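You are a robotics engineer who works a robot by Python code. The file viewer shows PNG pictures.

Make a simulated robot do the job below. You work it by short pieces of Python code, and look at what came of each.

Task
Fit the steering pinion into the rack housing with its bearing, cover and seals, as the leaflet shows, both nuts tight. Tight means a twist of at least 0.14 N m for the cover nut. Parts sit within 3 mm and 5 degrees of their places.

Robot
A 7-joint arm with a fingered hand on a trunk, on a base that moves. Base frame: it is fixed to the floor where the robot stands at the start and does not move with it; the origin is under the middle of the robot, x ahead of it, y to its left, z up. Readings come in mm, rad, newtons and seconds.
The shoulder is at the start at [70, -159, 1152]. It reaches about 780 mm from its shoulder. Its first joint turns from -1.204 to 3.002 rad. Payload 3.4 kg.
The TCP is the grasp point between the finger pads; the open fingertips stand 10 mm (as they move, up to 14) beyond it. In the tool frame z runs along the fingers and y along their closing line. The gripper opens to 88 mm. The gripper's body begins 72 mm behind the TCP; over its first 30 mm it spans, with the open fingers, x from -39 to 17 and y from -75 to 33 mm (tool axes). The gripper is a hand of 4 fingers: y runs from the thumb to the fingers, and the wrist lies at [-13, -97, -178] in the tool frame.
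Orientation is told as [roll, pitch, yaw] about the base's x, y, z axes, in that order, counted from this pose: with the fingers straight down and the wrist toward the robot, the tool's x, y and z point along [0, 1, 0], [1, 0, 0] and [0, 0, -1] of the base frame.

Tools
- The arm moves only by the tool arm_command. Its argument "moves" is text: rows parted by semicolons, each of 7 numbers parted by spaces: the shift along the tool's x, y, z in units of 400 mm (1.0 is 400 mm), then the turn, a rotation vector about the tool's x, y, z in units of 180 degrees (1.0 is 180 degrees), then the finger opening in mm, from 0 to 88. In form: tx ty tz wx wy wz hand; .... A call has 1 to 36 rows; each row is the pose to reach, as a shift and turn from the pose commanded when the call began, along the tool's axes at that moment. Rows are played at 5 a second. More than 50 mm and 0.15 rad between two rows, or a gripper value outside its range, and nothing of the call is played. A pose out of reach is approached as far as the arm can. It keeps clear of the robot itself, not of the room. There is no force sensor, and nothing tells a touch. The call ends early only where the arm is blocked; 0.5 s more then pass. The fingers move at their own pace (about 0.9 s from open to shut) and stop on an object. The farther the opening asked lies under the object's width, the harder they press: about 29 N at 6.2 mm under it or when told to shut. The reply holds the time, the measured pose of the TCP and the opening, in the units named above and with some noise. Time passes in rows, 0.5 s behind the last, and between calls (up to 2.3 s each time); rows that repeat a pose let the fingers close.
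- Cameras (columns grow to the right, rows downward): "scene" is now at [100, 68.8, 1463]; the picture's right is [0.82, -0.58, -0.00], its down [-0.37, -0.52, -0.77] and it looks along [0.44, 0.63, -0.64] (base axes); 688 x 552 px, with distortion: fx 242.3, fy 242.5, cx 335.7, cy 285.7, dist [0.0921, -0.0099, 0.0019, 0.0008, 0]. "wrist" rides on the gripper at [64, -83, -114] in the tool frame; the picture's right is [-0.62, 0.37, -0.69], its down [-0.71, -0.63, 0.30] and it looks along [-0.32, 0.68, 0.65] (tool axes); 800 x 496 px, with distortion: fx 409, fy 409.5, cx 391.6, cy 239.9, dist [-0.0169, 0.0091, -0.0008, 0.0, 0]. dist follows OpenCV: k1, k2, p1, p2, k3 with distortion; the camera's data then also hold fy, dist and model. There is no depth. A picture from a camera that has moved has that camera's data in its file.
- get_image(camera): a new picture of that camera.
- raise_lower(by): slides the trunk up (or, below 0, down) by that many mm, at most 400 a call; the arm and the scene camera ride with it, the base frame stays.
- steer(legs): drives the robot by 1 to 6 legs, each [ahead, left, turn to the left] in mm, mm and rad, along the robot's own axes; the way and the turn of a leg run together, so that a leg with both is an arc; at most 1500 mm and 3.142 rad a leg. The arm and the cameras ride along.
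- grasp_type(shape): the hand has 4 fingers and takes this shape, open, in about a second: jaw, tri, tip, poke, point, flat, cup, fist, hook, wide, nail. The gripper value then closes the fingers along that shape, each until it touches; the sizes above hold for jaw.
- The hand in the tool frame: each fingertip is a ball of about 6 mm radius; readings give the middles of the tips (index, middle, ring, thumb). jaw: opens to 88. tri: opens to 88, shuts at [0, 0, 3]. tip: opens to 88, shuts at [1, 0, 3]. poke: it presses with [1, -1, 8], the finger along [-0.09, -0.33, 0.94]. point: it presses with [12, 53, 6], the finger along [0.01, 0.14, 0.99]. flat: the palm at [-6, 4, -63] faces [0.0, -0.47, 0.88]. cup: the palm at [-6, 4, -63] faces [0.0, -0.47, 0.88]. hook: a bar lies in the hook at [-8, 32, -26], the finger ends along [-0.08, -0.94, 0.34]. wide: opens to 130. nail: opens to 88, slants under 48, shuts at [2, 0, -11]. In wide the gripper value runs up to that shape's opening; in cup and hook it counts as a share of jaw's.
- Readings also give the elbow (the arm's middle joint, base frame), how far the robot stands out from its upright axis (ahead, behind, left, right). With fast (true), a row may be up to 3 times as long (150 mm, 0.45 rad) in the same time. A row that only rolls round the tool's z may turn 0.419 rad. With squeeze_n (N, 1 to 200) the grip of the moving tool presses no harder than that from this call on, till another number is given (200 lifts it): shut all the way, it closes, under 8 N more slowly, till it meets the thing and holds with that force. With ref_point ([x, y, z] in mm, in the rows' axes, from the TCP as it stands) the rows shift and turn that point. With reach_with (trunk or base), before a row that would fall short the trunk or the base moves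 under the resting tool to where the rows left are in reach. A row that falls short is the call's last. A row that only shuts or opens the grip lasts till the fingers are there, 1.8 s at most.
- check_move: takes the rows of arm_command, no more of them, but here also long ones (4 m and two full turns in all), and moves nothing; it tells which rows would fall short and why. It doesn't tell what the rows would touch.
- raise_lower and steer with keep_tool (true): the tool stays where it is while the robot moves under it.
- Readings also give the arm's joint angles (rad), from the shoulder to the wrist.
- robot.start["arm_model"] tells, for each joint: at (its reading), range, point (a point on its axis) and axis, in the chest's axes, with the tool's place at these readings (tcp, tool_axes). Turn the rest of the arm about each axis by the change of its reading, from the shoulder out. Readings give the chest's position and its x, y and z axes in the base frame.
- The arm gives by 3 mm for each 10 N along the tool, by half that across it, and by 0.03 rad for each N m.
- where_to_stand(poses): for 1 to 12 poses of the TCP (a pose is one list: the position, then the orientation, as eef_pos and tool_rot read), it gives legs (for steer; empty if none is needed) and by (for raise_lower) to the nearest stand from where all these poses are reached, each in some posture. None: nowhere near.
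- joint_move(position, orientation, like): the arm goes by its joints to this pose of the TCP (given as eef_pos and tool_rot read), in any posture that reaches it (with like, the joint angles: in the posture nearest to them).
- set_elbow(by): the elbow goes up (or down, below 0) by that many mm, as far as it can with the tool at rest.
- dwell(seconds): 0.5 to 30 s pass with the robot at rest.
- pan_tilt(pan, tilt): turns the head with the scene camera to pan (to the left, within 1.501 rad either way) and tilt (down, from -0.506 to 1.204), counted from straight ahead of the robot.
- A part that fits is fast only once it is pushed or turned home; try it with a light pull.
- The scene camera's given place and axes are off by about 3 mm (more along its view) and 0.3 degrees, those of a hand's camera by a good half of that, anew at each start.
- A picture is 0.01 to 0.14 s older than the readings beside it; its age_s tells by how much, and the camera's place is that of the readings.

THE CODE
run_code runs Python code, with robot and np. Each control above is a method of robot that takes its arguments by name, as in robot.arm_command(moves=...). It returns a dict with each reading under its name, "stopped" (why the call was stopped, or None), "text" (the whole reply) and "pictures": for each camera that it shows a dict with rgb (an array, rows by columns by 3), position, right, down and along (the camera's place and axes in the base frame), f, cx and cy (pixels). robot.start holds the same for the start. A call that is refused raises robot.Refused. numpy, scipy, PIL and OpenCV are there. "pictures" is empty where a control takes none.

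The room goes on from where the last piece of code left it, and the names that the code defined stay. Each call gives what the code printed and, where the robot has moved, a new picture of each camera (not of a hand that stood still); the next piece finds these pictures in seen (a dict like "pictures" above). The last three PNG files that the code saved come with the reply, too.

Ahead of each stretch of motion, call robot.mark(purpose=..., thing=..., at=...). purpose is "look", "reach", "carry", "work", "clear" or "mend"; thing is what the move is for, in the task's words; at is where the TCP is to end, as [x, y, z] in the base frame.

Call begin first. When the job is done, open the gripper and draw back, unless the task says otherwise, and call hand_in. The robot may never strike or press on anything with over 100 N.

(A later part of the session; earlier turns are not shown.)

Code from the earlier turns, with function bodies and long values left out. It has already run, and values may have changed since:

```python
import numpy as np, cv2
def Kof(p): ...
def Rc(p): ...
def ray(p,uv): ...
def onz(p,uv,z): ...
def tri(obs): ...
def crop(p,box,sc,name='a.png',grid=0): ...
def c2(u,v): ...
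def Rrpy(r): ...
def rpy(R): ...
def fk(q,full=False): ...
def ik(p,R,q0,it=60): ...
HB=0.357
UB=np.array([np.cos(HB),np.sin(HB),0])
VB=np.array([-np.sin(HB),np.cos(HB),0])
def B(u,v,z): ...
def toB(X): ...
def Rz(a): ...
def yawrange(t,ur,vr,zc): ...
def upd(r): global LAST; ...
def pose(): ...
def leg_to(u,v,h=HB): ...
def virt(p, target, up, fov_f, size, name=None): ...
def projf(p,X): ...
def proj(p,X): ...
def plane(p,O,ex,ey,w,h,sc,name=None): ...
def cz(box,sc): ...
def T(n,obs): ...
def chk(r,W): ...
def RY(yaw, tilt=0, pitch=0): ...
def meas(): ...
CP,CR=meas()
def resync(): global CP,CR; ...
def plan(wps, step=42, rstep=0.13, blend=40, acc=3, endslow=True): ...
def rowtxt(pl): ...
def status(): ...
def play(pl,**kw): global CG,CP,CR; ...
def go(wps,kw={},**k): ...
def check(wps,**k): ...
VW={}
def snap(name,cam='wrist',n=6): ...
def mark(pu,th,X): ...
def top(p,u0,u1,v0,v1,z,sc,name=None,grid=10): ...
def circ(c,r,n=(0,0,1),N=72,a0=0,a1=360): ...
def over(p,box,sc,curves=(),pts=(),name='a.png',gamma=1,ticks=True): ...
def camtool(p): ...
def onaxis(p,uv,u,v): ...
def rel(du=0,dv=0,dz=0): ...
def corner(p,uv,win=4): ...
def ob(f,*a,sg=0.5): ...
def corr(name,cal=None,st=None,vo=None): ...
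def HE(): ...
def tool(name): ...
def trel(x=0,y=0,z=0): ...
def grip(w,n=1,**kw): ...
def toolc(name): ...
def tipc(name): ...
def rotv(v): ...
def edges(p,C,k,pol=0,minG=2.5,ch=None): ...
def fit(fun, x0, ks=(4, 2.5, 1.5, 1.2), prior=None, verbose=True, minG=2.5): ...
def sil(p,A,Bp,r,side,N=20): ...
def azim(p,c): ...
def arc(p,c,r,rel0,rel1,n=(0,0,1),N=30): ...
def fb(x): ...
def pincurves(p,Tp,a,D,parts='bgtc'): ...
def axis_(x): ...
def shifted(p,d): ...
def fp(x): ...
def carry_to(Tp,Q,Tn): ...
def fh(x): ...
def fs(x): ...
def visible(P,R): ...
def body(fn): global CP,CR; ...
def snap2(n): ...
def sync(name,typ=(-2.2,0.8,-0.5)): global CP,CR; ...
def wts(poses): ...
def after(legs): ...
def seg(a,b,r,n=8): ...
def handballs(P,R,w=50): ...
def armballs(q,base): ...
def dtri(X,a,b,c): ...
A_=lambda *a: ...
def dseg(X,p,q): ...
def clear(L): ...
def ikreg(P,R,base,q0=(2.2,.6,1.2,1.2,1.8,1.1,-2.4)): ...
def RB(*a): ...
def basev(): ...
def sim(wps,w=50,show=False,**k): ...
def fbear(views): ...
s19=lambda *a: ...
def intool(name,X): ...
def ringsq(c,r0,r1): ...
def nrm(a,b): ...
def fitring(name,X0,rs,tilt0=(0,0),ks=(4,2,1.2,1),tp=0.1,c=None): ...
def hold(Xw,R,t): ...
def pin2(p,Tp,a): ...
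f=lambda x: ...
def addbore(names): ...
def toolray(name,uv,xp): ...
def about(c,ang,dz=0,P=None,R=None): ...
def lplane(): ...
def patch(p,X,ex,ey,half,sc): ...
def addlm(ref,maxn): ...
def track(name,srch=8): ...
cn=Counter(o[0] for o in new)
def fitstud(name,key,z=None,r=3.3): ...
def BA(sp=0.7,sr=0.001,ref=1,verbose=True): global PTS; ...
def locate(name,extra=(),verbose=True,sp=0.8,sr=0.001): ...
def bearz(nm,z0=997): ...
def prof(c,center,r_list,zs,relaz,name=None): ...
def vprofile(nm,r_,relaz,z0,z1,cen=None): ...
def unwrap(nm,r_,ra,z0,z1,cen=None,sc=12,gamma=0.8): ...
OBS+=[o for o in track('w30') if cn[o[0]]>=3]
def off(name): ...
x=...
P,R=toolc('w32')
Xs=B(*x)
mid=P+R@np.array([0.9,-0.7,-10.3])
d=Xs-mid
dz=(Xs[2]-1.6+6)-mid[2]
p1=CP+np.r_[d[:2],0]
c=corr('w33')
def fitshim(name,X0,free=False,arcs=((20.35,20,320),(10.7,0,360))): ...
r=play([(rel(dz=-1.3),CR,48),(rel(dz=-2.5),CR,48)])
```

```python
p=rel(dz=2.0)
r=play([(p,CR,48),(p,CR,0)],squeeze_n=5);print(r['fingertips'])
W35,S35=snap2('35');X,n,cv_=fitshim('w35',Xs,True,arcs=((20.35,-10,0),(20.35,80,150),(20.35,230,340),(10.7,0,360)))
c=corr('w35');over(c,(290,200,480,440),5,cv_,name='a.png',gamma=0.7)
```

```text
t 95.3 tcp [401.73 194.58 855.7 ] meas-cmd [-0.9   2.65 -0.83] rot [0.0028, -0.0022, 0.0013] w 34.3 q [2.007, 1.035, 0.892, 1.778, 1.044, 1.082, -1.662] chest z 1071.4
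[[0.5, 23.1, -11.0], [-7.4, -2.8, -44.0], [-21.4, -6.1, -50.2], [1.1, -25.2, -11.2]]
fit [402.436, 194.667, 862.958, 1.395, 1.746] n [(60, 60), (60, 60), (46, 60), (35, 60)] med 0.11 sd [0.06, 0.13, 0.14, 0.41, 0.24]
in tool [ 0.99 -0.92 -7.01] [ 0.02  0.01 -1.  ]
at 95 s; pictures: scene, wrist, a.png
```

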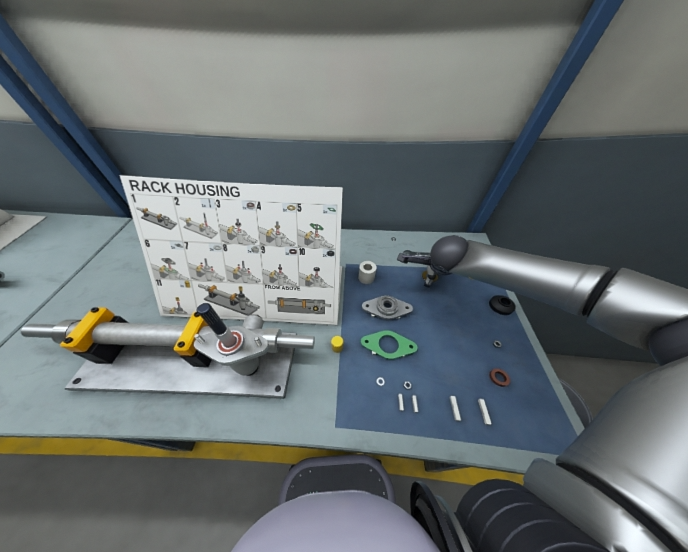

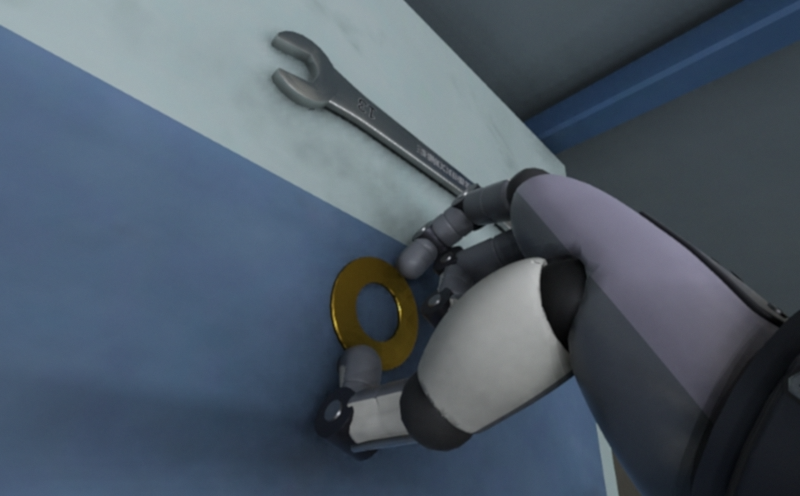

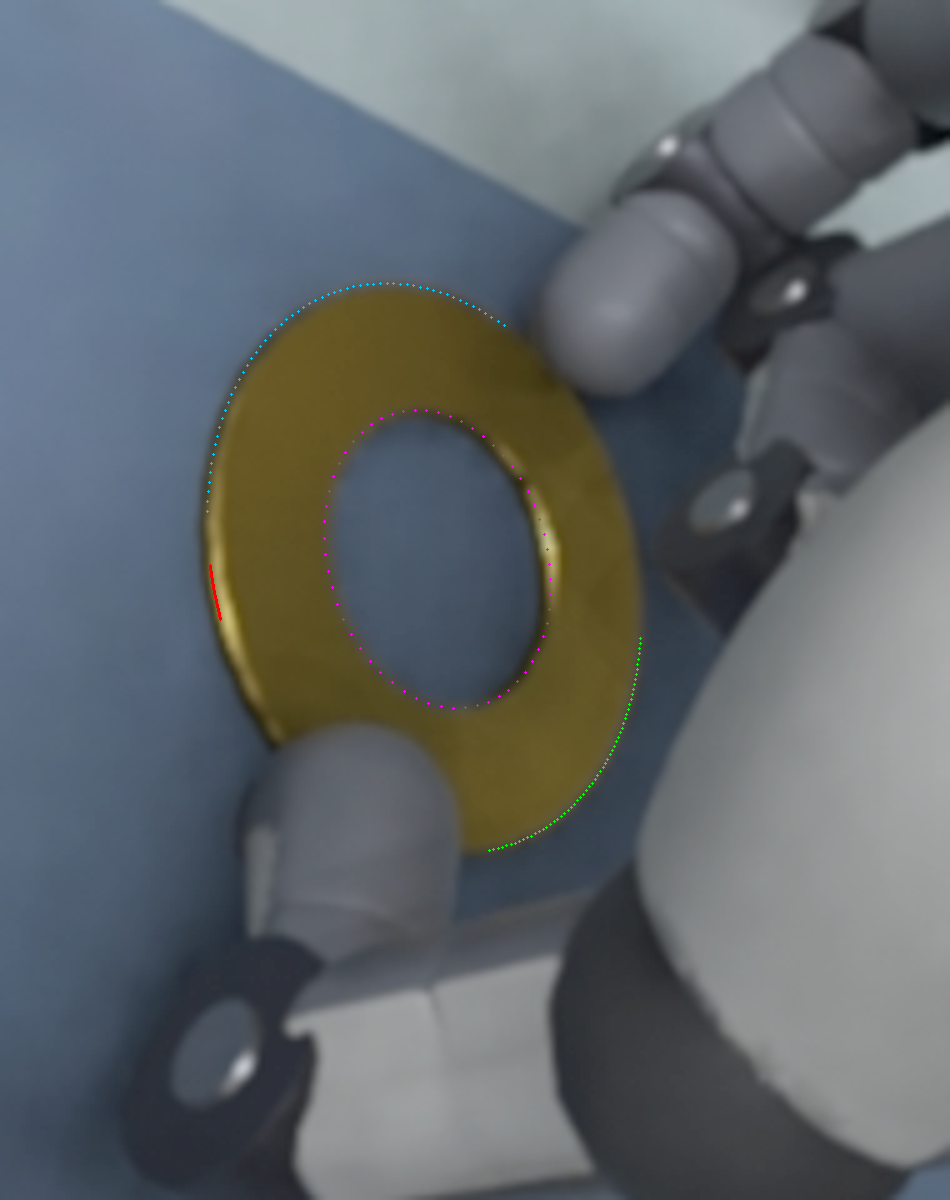

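```python
mark('carry','shim',rel(dz=28))
r=play([(rel(dz=z),CR,0) for z in(4,12,20,28)]);print(r['fingertips'])
SHA=((20.35,-10,0),(20.35,80,150),(20.35,230,340),(10.7,0,360))
W36,S36=snap2('36')
c=corr('w36');over(c,(290,200,480,440),4,[],name='a.png',gamma=0.7)
X,n,cv_=fitshim('w36',Xs+[0,0,28],True,arcs=SHA)
```

```text
t 96.6 tcp [404.34 194.14 883.4 ] meas-cmd [ 1.71  2.21 -1.13] rot [0.0029, -0.0012, 0.0013] w 34.1 q [2.07, 1.047, 0.906, 1.785, 1.101, 1.127, -1.716] chest z 1071.4
[[1.2, 23.0, -10.5], [-6.9, -1.8, -47.8], [-21.5, -5.0, -53.9], [1.1, -25.2, -11.2]]
fit [402.307, 194.19, 890.329, 5.066, 8.255] n [(60, 60), (60, 60), (60, 60), (25, 60)] med 0.12 sd [0.07, 0.11, 0.13, 0.36, 0.28]
in tool [ 0.84 -0.69 -6.35] [ 0.1   0.01 -0.99]
at 97 s; pictures: scene, wrist, a.png
```

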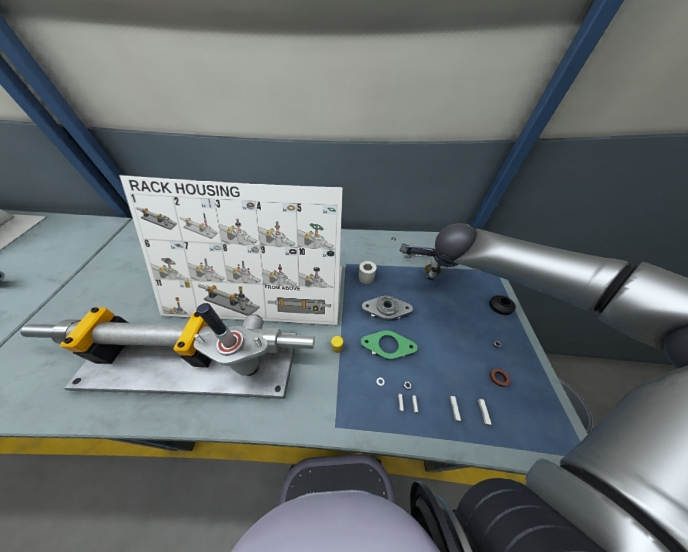

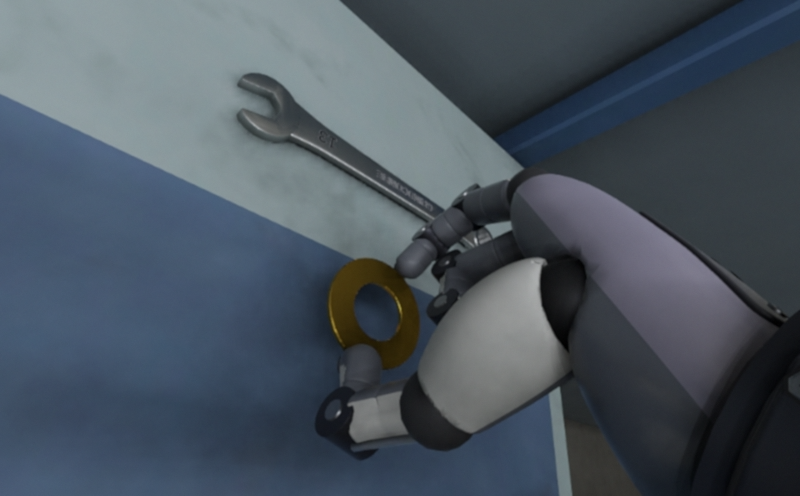

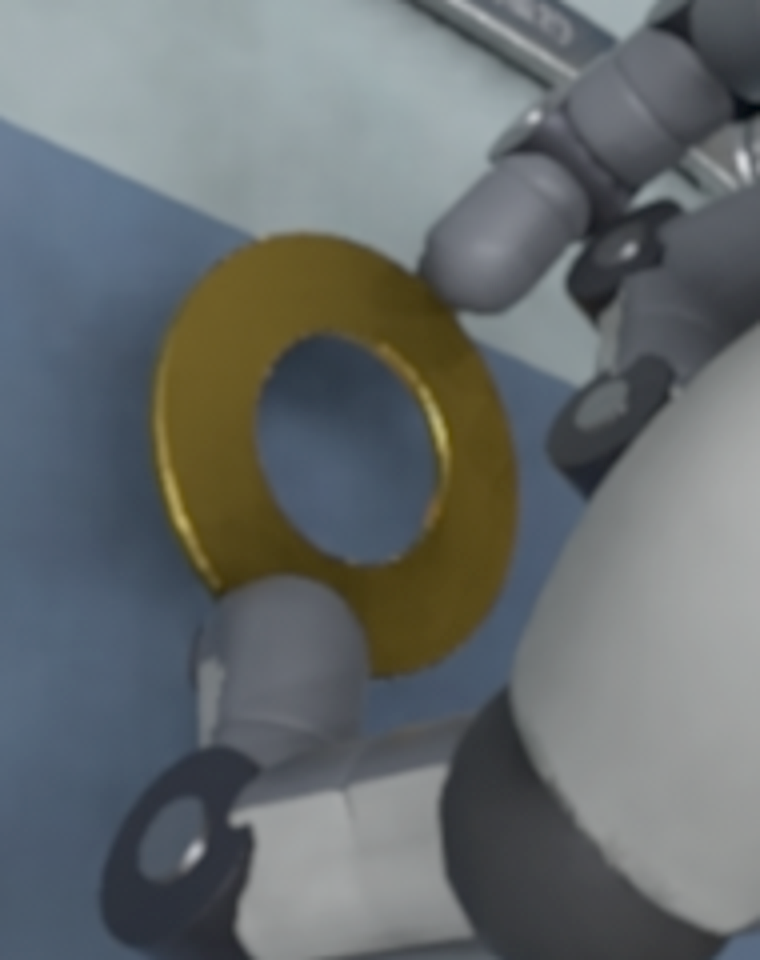

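```python
AXU,AXV=toB((PTS['studL']+PTS['studR'])/2)[:2];ZT=1098.4
ST=np.array([0.85,-0.7,-6.4]);Rh=RY(-42,8)
Pt0=hold(B(AXU+10,AXV-30,1118),Rh,ST)
wp=[(B(370,230,960),RY(-26,1),0),(B(190,450,1110),RY(-38,6),0),(Pt0,Rh,0)]
sim(wp,blend=[30,60]);check(wp,blend=[30,60])
mark('carry','shim',Pt0)
r=go(wp,blend=[30,60],step=34,acc=4);print(r['fingertips'])
W37,S37=snap2('37')
over(W37,(150,200,480,496),4,[],name='a.png',gamma=0.8)
```

```text
min clear arm(leaf,obj) hand(leaf,obj) armz [145 124  79  13 153] ikerr 0 q [ 2.6  -0.06  1.47  1.64  2.08  1.81 -0.71]
16 rows: every row is in reach
fingertips at the last pose, as now bent (base frame): [[453.0, 641.0, 1121.0], [424.0, 638.0, 1157.0], [416.0, 626.0, 1161.0], [408.0, 659.0, 1122.0]]
t 101.2 tcp [ 128.38  580.86 1110.3 ] meas-cmd [-1.    2.61 -1.24] rot [0.0007, 0.0062, 0.0] w 33.9 q [2.585, -0.061, 1.48, 1.635, 2.066, 1.822, -0.707] chest z 1071.5
[[1.2, 23.0, -10.5], [-6.9, -1.8, -47.8], [-21.5, -5.0, -53.9], [1.1, -25.2, -11.2]]
at 101 s; pictures: scene, wrist, a.png
```

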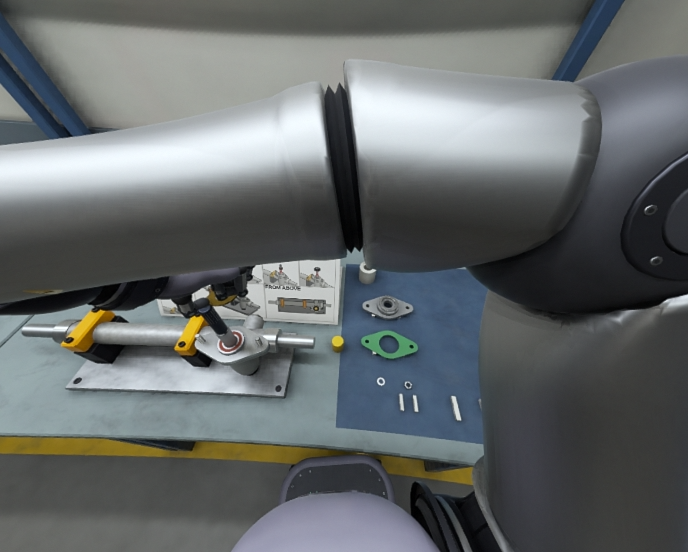

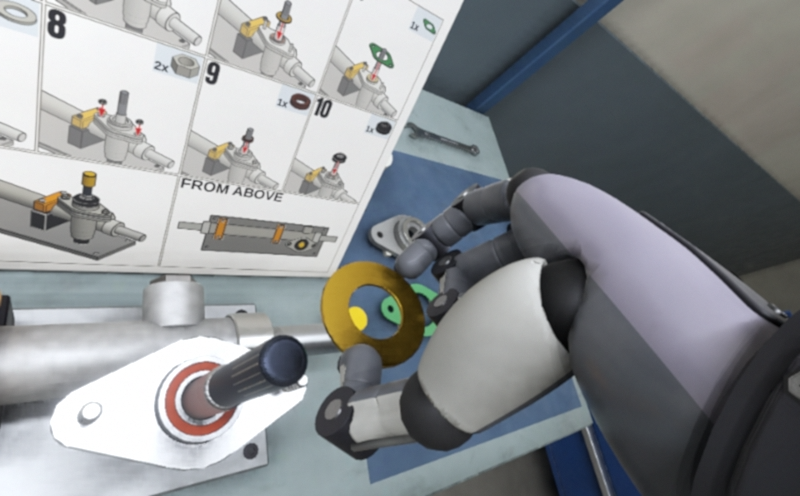

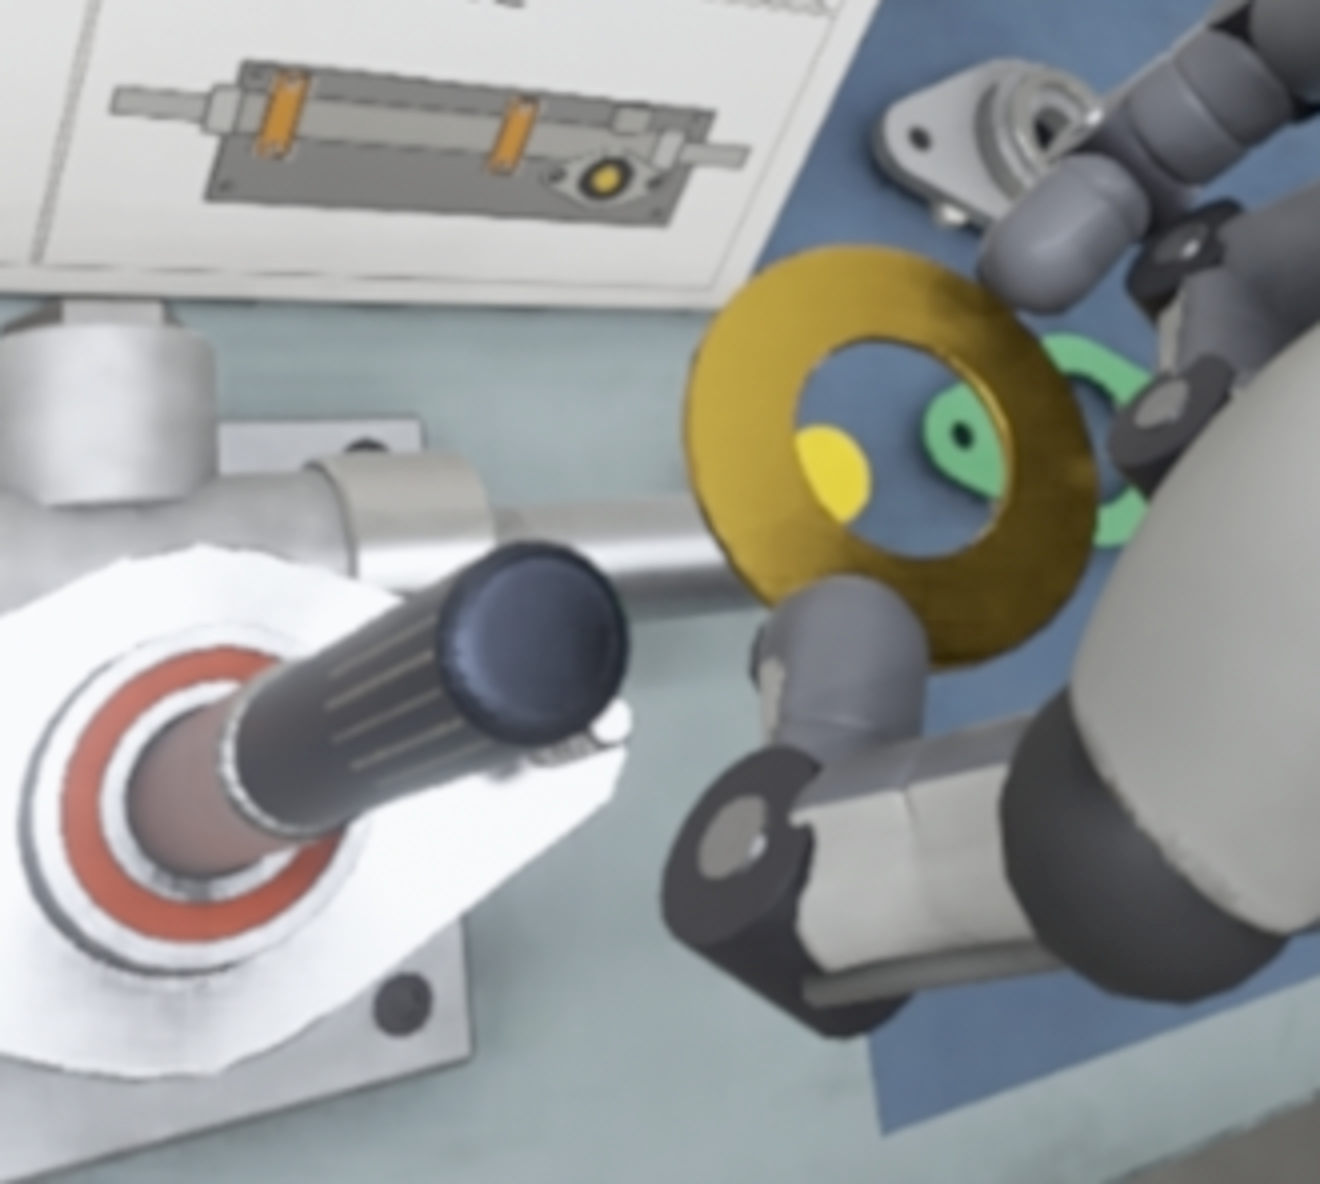

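```python
w37=cz((150,200),4)
c=locate('w37',[('studL',(90.7,410.3),0.5),('platescrew',w37(403,1003),0.5),('gasketL',w37(962,436),0.6),('coverL',w37(920,138),0.6)])
def fitshim(name,X0,t0=(0,0),free=True,arcs=SHA):
    c=corr(name)
    f=lambda x:[(c,arc(c,B(*x[:3]),r_,a0,a1,nrm(*x[3:5]),N=60),0) for r_,a0,a1 in arcs]
    x=fit(f,[*toB(X0),*t0],ks=(7,4,2,1.2,1),prior=lambda y:(y[3:5]-t0)*(0.02 if free else 3));P,R=toolc(name);X=B(*x[:3]);n=nrm(*x[3:5]);print('in tool',R.T@(X-P),R.T@n);return X,n,[k[1] for k in f(x)]
P,R=toolc('w37');X,n,cv_=fitshim('w37',P+R@ST,(10,10),arcs=((20.35,-15,0),(20.35,80,140),(20.35,215,340),(10.7,0,360)))
xt=fit(lambda x:pin2(c,B(x[0],x[1],ZT),np.array([0,0,1.])),[AXU,AXV],ks=(4,2,1))
bearz('w37')
over(c,(180,240,450,440),5,cv_+[k[1] for k in pin2(c,B(*xt,ZT),np.array([0,0,1.]))],name='a.png',gamma=0.8)
```

```text
locate w37 23 rms 0.19 [0.2636, -0.344, 0.4297, 0.0003, -0.0003, -0.0]
fit [129.261, 581.373, 1116.651, 13.214, 17.896] n [(60, 60), (60, 60), (55, 60), (21, 60)] med 0.13 sd [0.04, 0.13, 0.15, 0.54, 0.48]
in tool [ 1.27 -0.87 -5.56] [ 0.35 -0.03 -0.94]
fit [118.82, 608.238] n [(18, 20), (19, 20), (28, 30), (30, 30)] med 0.12 sd [0.03, 0.03]
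fit [118.62, 608.967, 997.401] n [(40, 40), (40, 40), (40, 40), (40, 40)] med 0.12 sd [0.03, 0.08, 0.29]
at 101 s; pictures: a.png
```

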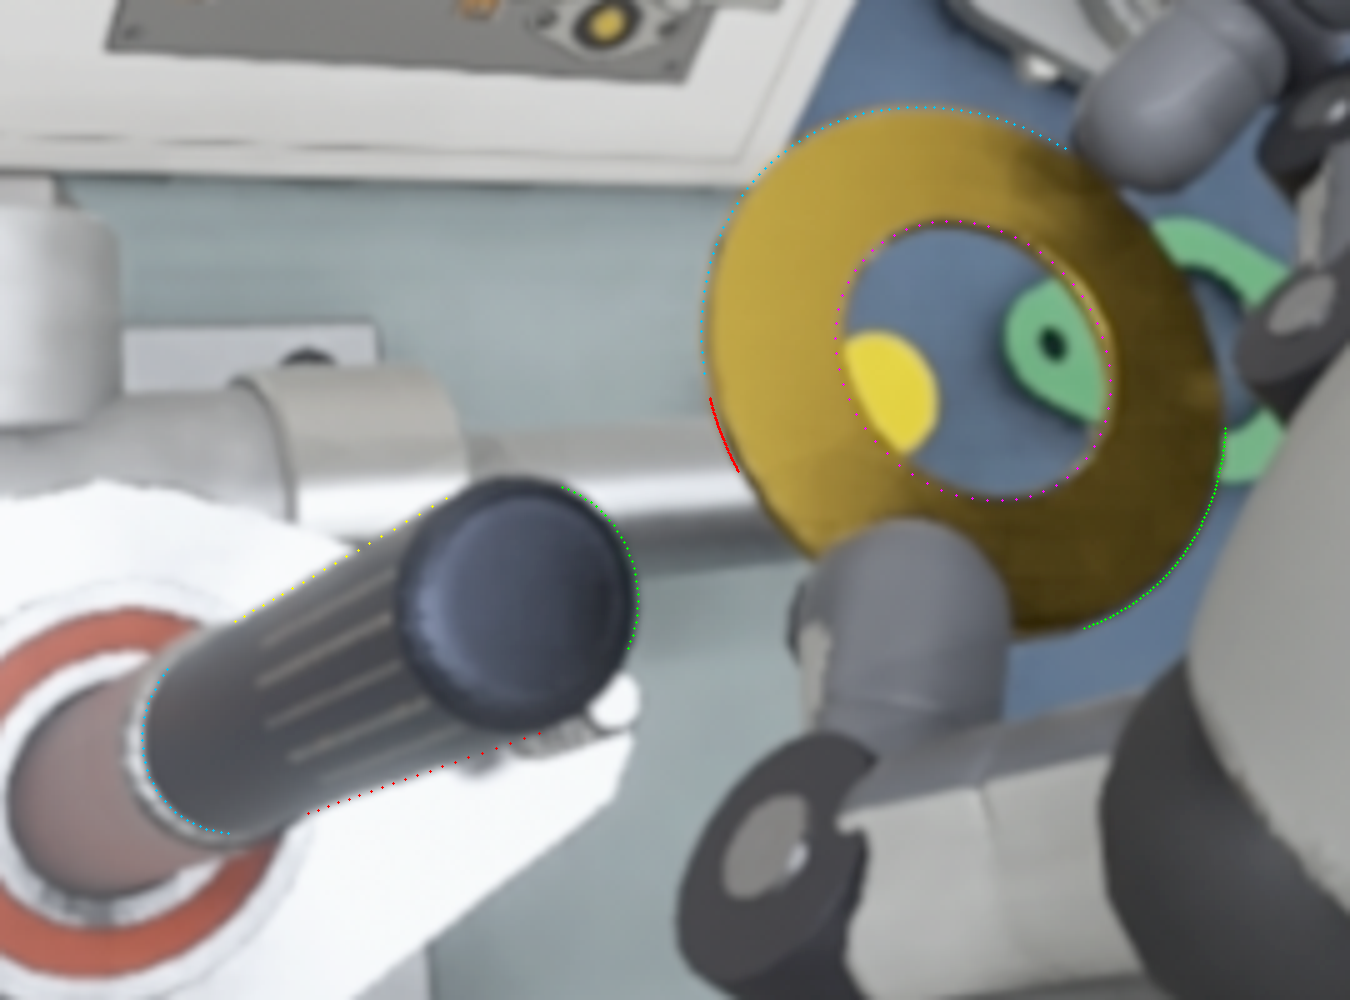

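```python
Q=rotv(CR[:,1]*np.radians(18))
p1,R1=carry_to(X,Q,B(xt[0],xt[1],1113));print(Rz(-HB)@Q@n)
mark('carry','shim',p1+[0,0,-25])
pl=plan([(p1,R1,0)],step=12,rstep=0.09,acc=2)+[(p1+[0,0,-z],R1,0) for z in(3,7,11,15,20,25)]
r=play(pl);print(r['fingertips'])
W38,S38=snap2('38')
over(W38,(200,200,480,496),4,[],name='a.png',gamma=0.8)
```

```text
[-0.08 -0.06  1.  ]
t 104.4 tcp [ 120.23  607.91 1083.1 ] meas-cmd [0.15 1.55 0.65] rot [0.0039, 0.0038, -0.001] w 33.9 q [2.641, -0.073, 1.484, 1.85, 1.927, 1.592, -0.344] chest z 1071.5
[[1.2, 23.0, -10.5], [-6.9, -1.8, -47.8], [-21.5, -5.0, -53.9], [1.1, -25.2, -11.2]]
at 104 s; pictures: scene, wrist, a.png
```

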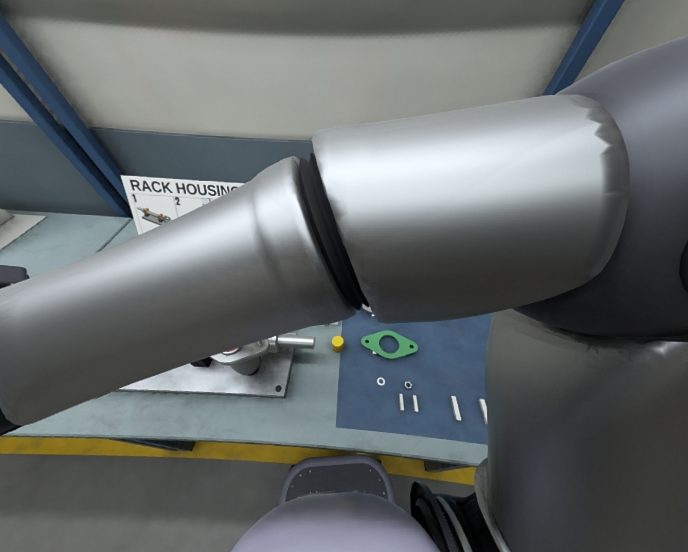

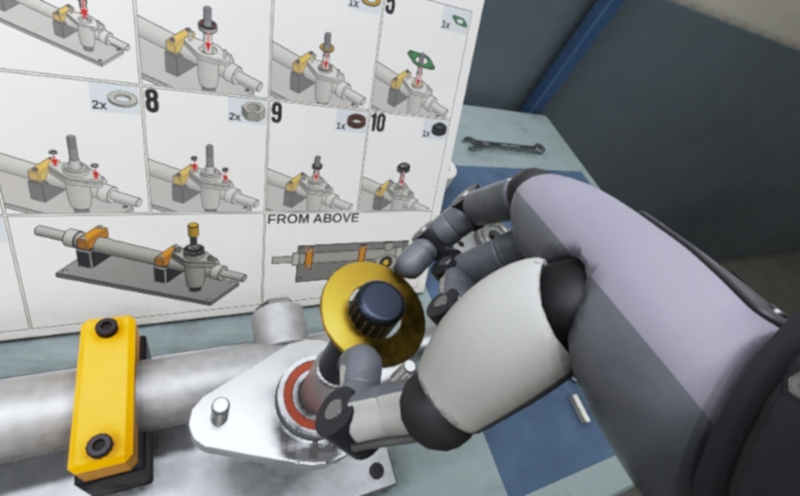

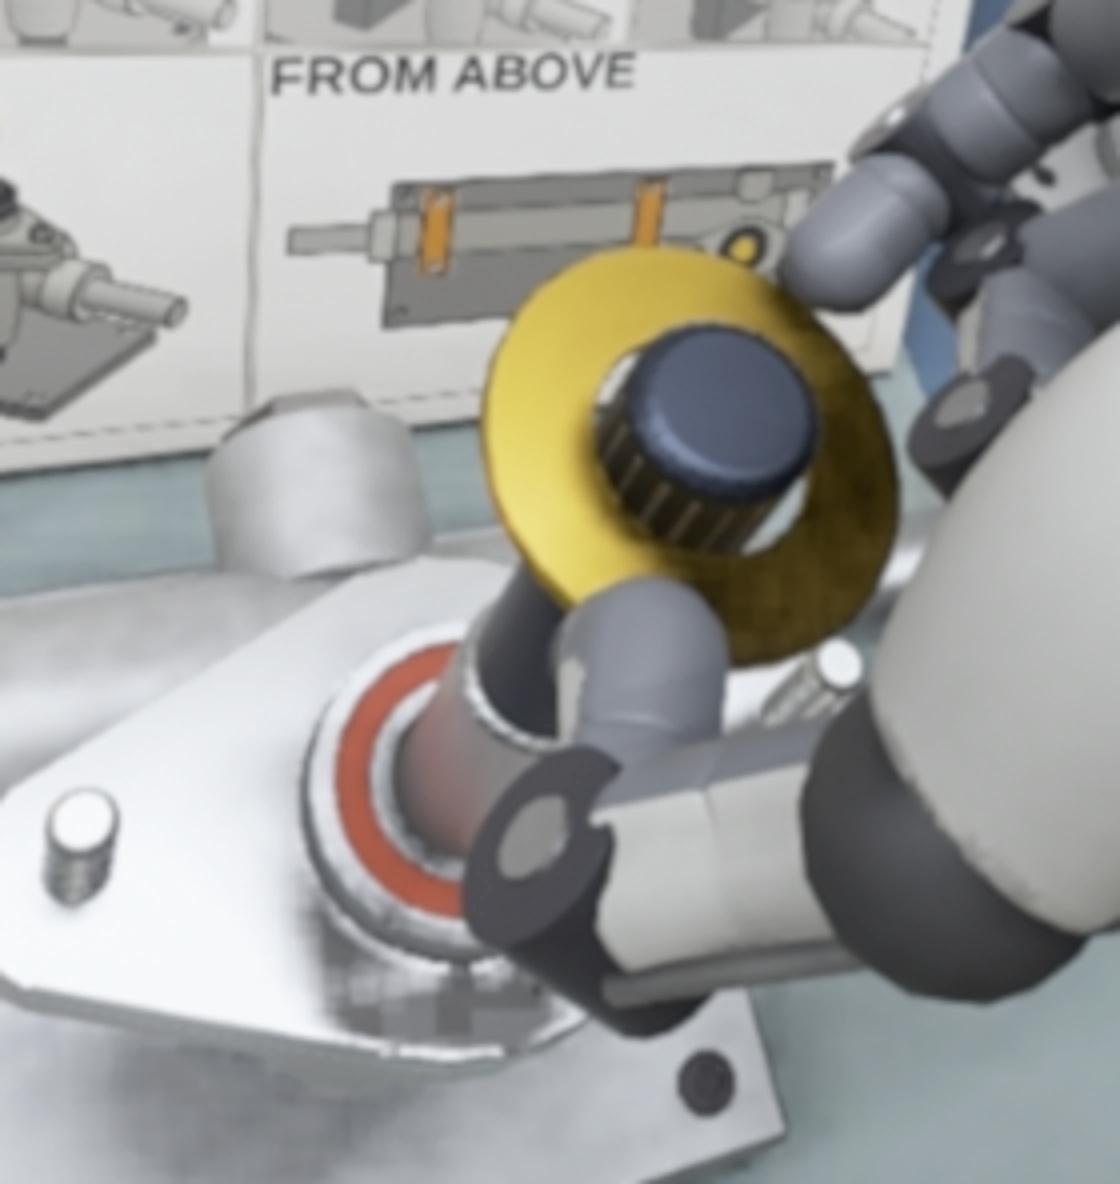

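```python
w38=cz((200,200),4)
c=locate('w38',[('studL',w38(83,822),0.4),('studR',w38(839,663),0.4),('platescrew',w38(707,1083),0.5)])
P,R=toolc('w38');X,n,cv_=fitshim('w38',P+R@[1.3,-.9,-5.6],(-5,-5),arcs=((20.35,-25,-20),(20.35,70,140),(20.35,215,335)))
xt=fit(lambda x:[(c,arc(c,B(x[0],x[1],ZT-0.6),7.84,110,250),0)],[AXU,AXV],ks=(4,2,1))
```

```text
locate w38 35 rms 0.34 [-1.4336, -1.4106, 0.7824, -0.0003, -0.0011, 0.0007]
fit [119.691, 607.495, 1088.421, -7.38, -9.035] n [(60, 60), (60, 60), (51, 60)] med 0.12 sd [0.09, 0.09, 0.18, 0.59, 0.38]
in tool [ 1.   -0.53 -5.55] [ 0.33  0.   -0.94]
fit [119.07, 609.418] n [(22, 30)] med 0.14 sd [0.06, 0.06]
at 104 s; pictures: none, as the robot has not moved
```

```python
Q=rotv(CR[:,1]*np.radians(3.5))
p1,R1=carry_to(X,Q,B(AXU,AXV+0.1,1084))
mark('carry','shim',p1+[0,0,-65])
r=play([(p1+[0,0,-z],R1,0) for z in(0,6,15,26,35,41,45,48,51,55,60,65)]);print(r['fingertips'])
W39,S39=snap2('39')
over(W39,(200,100,480,476),3,[],name='a.png',gamma=0.8)
```

```text
t 107.2 tcp [ 121.22  610.   1013.5 ] meas-cmd [1.76 2.08 0.49] rot [0.0007, 0.004, -0.001] w 33.9 q [2.616, -0.159, 1.391, 1.993, 1.827, 1.435, -0.11] chest z 1071.0
[[1.2, 23.0, -10.5], [-6.9, -1.8, -47.8], [-21.5, -5.0, -53.9], [1.1, -25.2, -11.2]]
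at 107 s; pictures: scene, wrist, a.png
```

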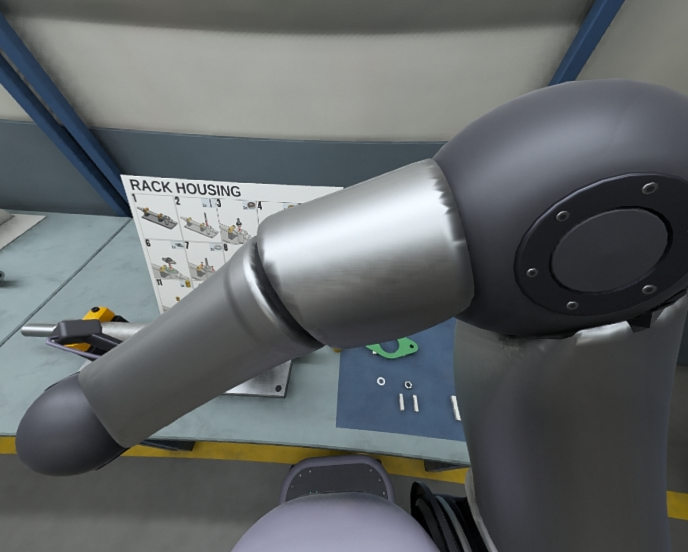

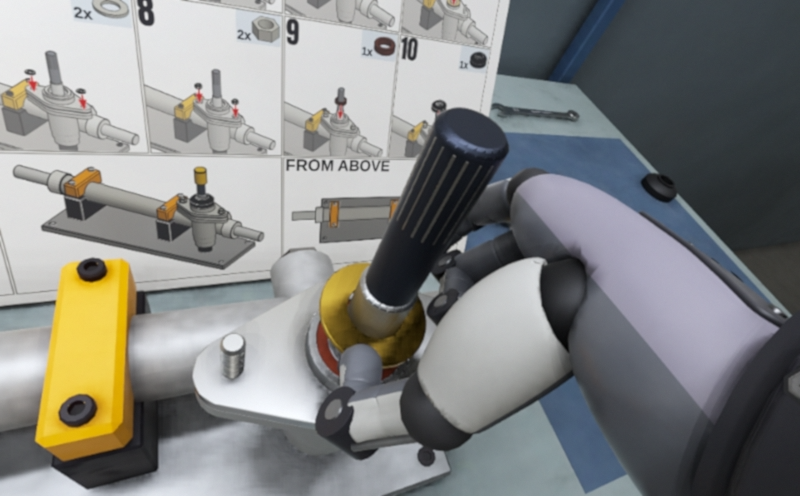

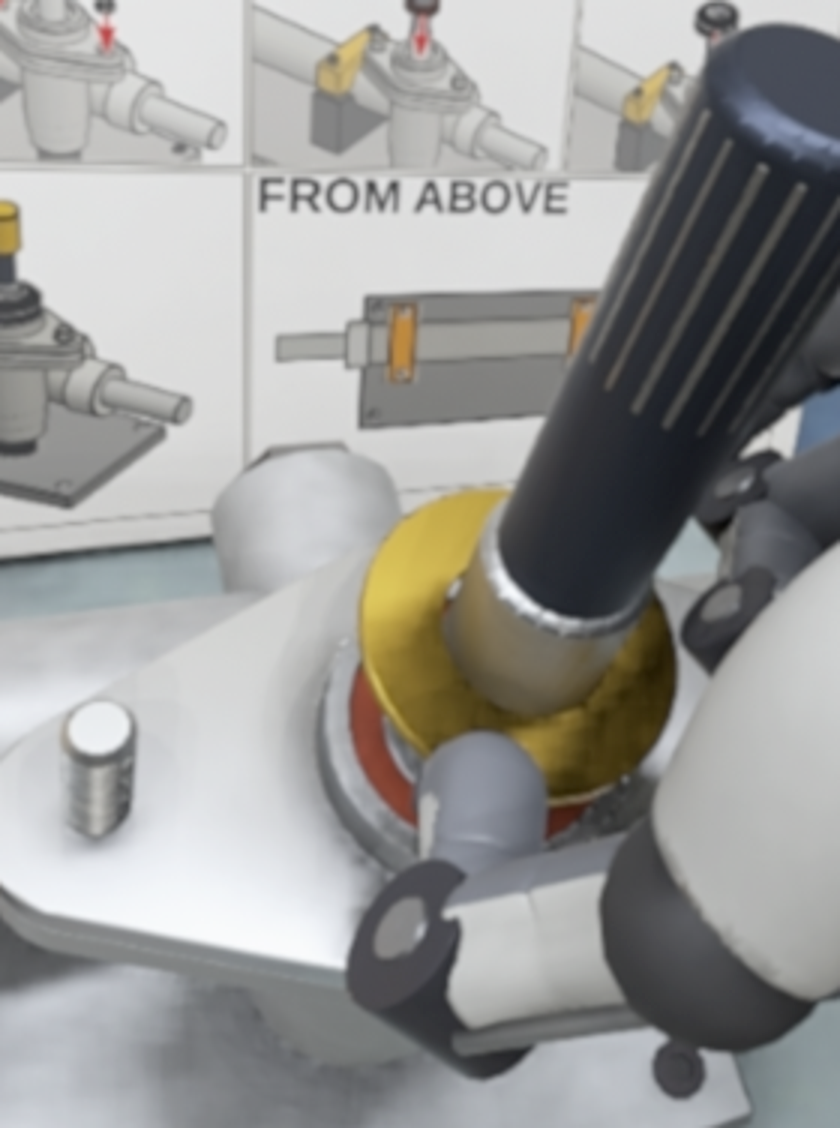

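```python
mark('clear','shim',trel(0,0,-70))
p2=trel(-6,0,-70)
r=play([(CP,CR,46),(CP,CR,46)]+plan([(p2,None,60)],step=28,acc=2)[0:0],squeeze_n=200)
r=go([(trel(0,0,-15),None,46),(p2,None,48)],step=28,blend=5)
W40,S40=snap2('40')
over(W40,(150,200,480,496),4,[],name='a.png',gamma=0.8)
```

```text
t 108.7 tcp [ 121.22  610.   1013.4 ] meas-cmd [1.76 2.08 0.39] rot [0.0007, 0.004, -0.001] w 44.4 q [2.616, -0.159, 1.391, 1.993, 1.827, 1.435, -0.11] chest z 1071.0
t 110.3 tcp [  93.23  579.88 1071.8 ] meas-cmd [0.33 1.46 0.82] rot [0.0007, 0.004, -0.001] w 47.2 q [2.651, 0.0, 1.552, 2.047, 1.916, 1.595, -0.173] chest z 1070.8
at 110 s; pictures: scene, wrist, a.png
```

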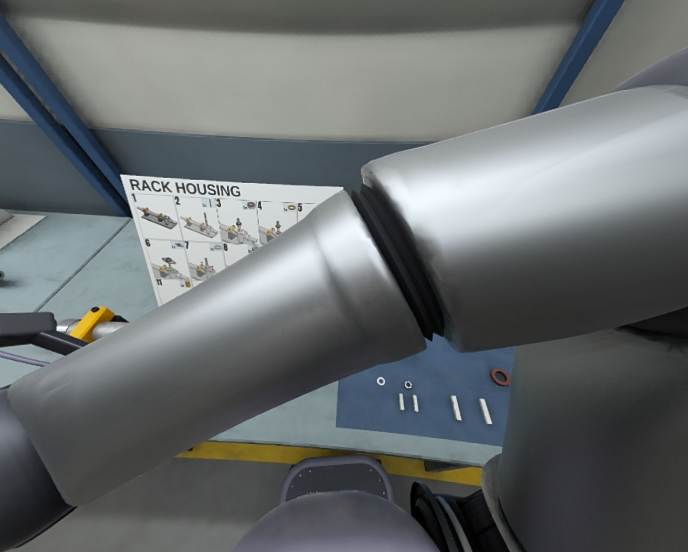

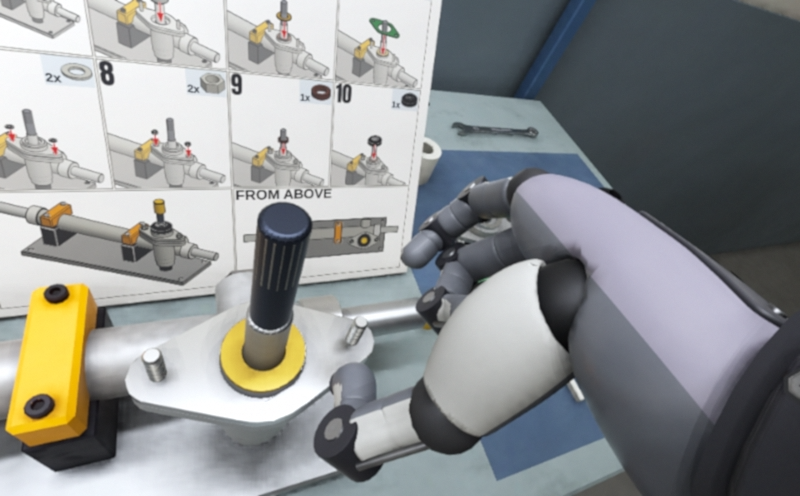

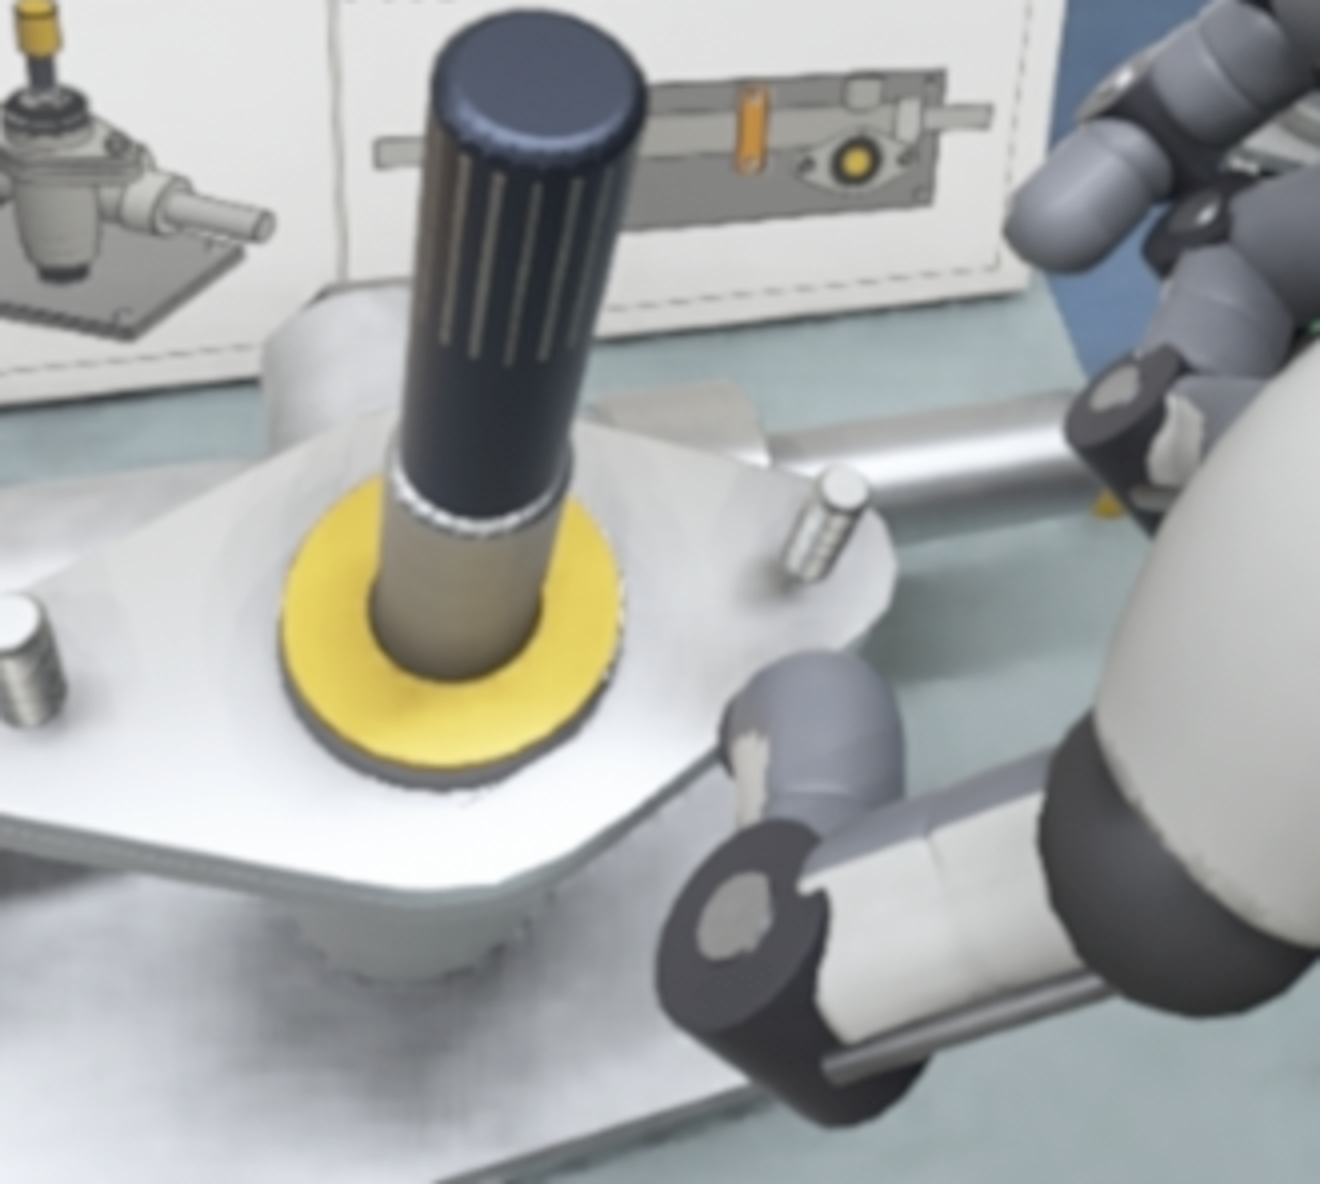

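```python
w40=cz((150,200),4)
ob('studR','w40',w40(845,488),sg=0.4);ob('studL','w40',(151.3,356),sg=0.5);OBS+=[o for o in track('w40') if cn[o[0]]>=3]
ob('studL','w37',(90.7,410.3),'w38',w38(83,822),sg=0.5);ob('studR','w38',w38(839,663),sg=0.4);ob('platescrew','w37',w37(403,1003),'w38',w38(707,1083));ob('gasketL','w37',w37(962,436),sg=0.6);ob('coverL','w37',w37(920,138),sg=0.6)
OBS+=[o for n_ in('w37','w38') for o in track(n_) if cn[o[0]]>=3]
BA()
AXU,AXV=toB((PTS['studL']+PTS['studR'])/2)[:2]
c=corr('w40');fit(lambda x:[(c,arc(c,B(*x[:3]),20.35,40,125),0),(c,arc(c,B(*x[:3]),20.35,235,320),0)],[AXU,AXV,998],prior=lambda y:(y[:2]-[AXU,AXV])*1.5)
cs_=corr('s31',vo=np.zeros(6));top(cs_,130,340,230,420,870,6,'a.png',10)
```

```text
cost 168.53521247088963 1422 {'w': [-0.0774, 0.5588, 1.3968, -0.0006, -0.0013, 0.0002], 's': [2.0651, -5.7698, -4.579, 0.0018, -0.0014, 0.0058]} [0.5055, 0.5234, 0.7767, 0.0006, 0.0006, 0.001] {0: [0.1908, -0.6394, -0.0013], 2: [0.0293, 0.2457, -0.0], 3: [0.2113, 0.1139, -0.0004]}
bearing [480.58 532.07 871.81] | benchbr [592.39  -1.91 861.53] | captop [178.71 434.13 893.41] | clampB [187.64 708.4  962.92] | clampF [125.04 708.54 964.21] | coverL [285.1  367.42 876.52] | coverR [284.72 271.6  877.23] | gasketL [193.32 369.4  870.47] | leafbl [236.97 857.39 863.55] | leafbr [232.52 437.11 866.25] | leaftr [ 383.3   435.9  1126.47] | matbl [437.3  425.96 861.55] | matbr [434.53  16.35 861.88] | matfl [ 28.01 429.35 861.68] | matfr [ 25.74  19.35 861.66] | nut2 [212.35  89.3  866.21] | pintop [ 388.72  365.79 1047.5 ] | platescrew [ 82.3  543.82 875.45] | seal [140.66 110.83 868.21] | shim [402.85 194.18 862.3 ] | standcorner [424.42 435.4  864.18] | studL [ 119.05  656.86 1012.04] | studR [ 118.45  560.68 1012.38] | washer1 [112.07 342.87 863.99] |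 washer2 [552.29 279.93 862.14] | 
[('leafbr', 'w11', [-2.2, -0.3])]
voff rms [0.5409, 0.5247, 0.4146, 0.0005, 0.0005, 0.0003]
fit [118.421, 609.3, 998.086] n [(30, 30), (27, 30)] med 0.09 sd [0.14, 0.05, 0.35]
at 110 s; pictures: a.png
```

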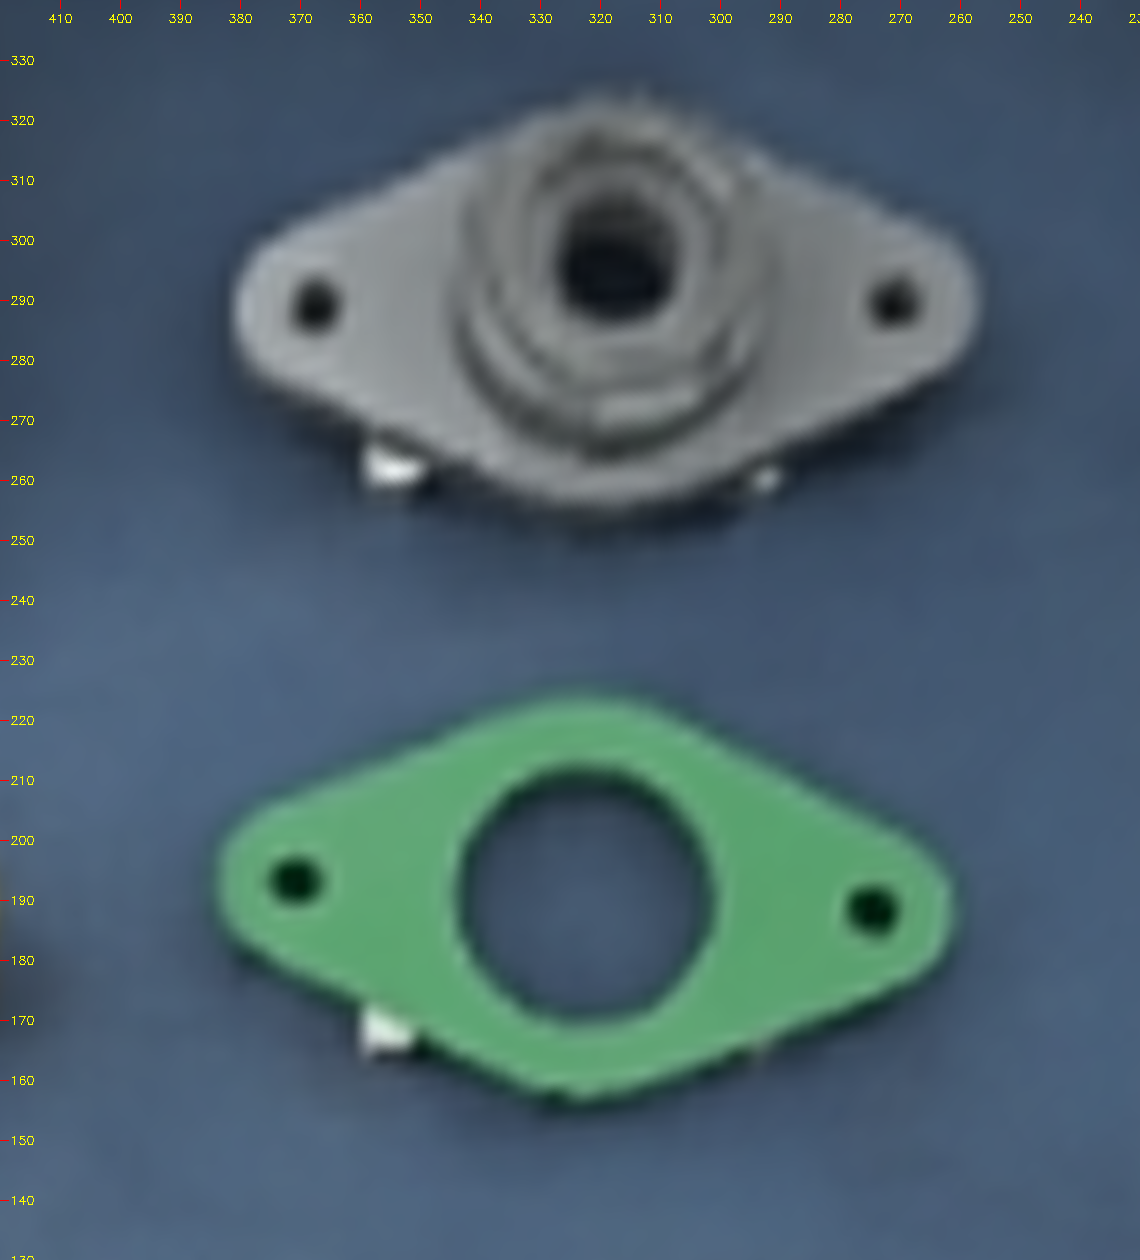

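```python
mark('reach','gasket',B(191,322,872))
r=body(lambda:robot.raise_lower(by=85))
Rg=RY(-2.8,30);gp=np.array([0.2,-0.4,3.0])
Pg=hold(B(191,322.3,869.5),Rg,gp)
wp=[(B(150,430,1080),RY(-20,30),70),(Pg+[0,0,45]-6*VB,Rg,88)]
sim(wp+[(Pg,Rg,78)],blend=[70,10],show=True);check(wp+[(Pg,Rg,78)],blend=[70,10])
```

```text
t 111.9 tcp [  93.93  579.19 1153.8 ] meas-cmd [ 1.03  0.77 -2.18] rot [0.0007, 0.004, -0.001] w 47.2 q [2.644, 0.0, 1.552, 2.053, 1.911, 1.597, -0.168] chest z 1156.7
base [-180.3   410.81    0.  ] 0.478
[  97.04  567.66 1150.46] (394, 202, 230, 55, 238, 0) [ 2.64  0.05  1.54  2.12  1.89  1.57 -0.17]
[ 105.33  546.12 1139.44] (385, 196, 215, 54, 238, 0) [ 2.62  0.15  1.52  2.24  1.83  1.52 -0.19]
[ 117.75  513.82 1122.91] (368, 194, 193, 68, 238, 0) [ 2.59  0.3   1.46  2.41  1.72  1.46 -0.23]
[ 130.16  481.57 1106.25] (344, 197, 172, 94, 238, 11) [ 2.57  0.46  1.38  2.51  1.6   1.38 -0.32]
[ 141.85  450.87 1086.5 ] (313, 200, 149, 124, 238, 44) [ 2.7   0.55  1.14  2.51  1.54  1.17 -0.48]
[ 152.32  422.91 1062.47] (278, 211, 127, 154, 238, 71) [ 2.87  0.58  0.81  2.51  1.44  0.89 -0.6 ]
[ 161.37  398.21 1034.6 ] (245, 230, 111, 145, 238, 88) [ 2.93  0.57  0.5   2.51  1.19  0.66 -0.61]
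[ 169.23  376.29 1004.12] (226, 253, 100, 111, 238, 92) [2.96 0.26 0.15 2.51 0.24 0.36 0.23]
[177.   354.58 973.46] (224, 215, 97, 79, 220, 79) [ 2.79  0.18 -0.07  2.51 -0.45  0.55  0.72]
[184.78 332.88 942.81] (239, 189, 103, 49, 175, 53) [ 2.65  0.42 -0.17  2.51 -0.52  0.63  0.45]
[191.27 315.69 910.03] (250, 179, 112, 20, 140, 22) [ 2.54  0.58 -0.22  2.51 -0.58  0.69  0.29]
[191.32 318.92 884.67] (243, 170, 107, 12, 117, 8) [ 2.4   0.6  -0.17  2.51 -0.54  0.78  0.21]
[191.32 320.61 872.  ] (240, 168, 105, 9, 107, 0) [ 2.34  0.6  -0.14  2.51 -0.52  0.83  0.19]
min clear arm(leaf,obj) hand(leaf,obj) armz [224 168  97   9 107] ikerr 92 q [ 2.34  0.6  -0.14  2.51 -0.52  0.83  0.19]
13 rows: would fall short: row 4, 5, 6, 7, 8, 9, 10, 11, 12, 13 (row 4: joint 4 at its end (1 is at the shoulder); short by 10.0 mm and 0.017 rad; another posture of the arm reaches the last pose; with reach_with the robot looks for a place from which the rows are in reach)
fingertips at the last pose, as now bent (base frame): [[608.0, 435.0, 879.0], [584.0, 405.0, 902.0], [586.0, 390.0, 901.0], [551.0, 417.0, 880.0]]
at 112 s; pictures: scene, wrist
```

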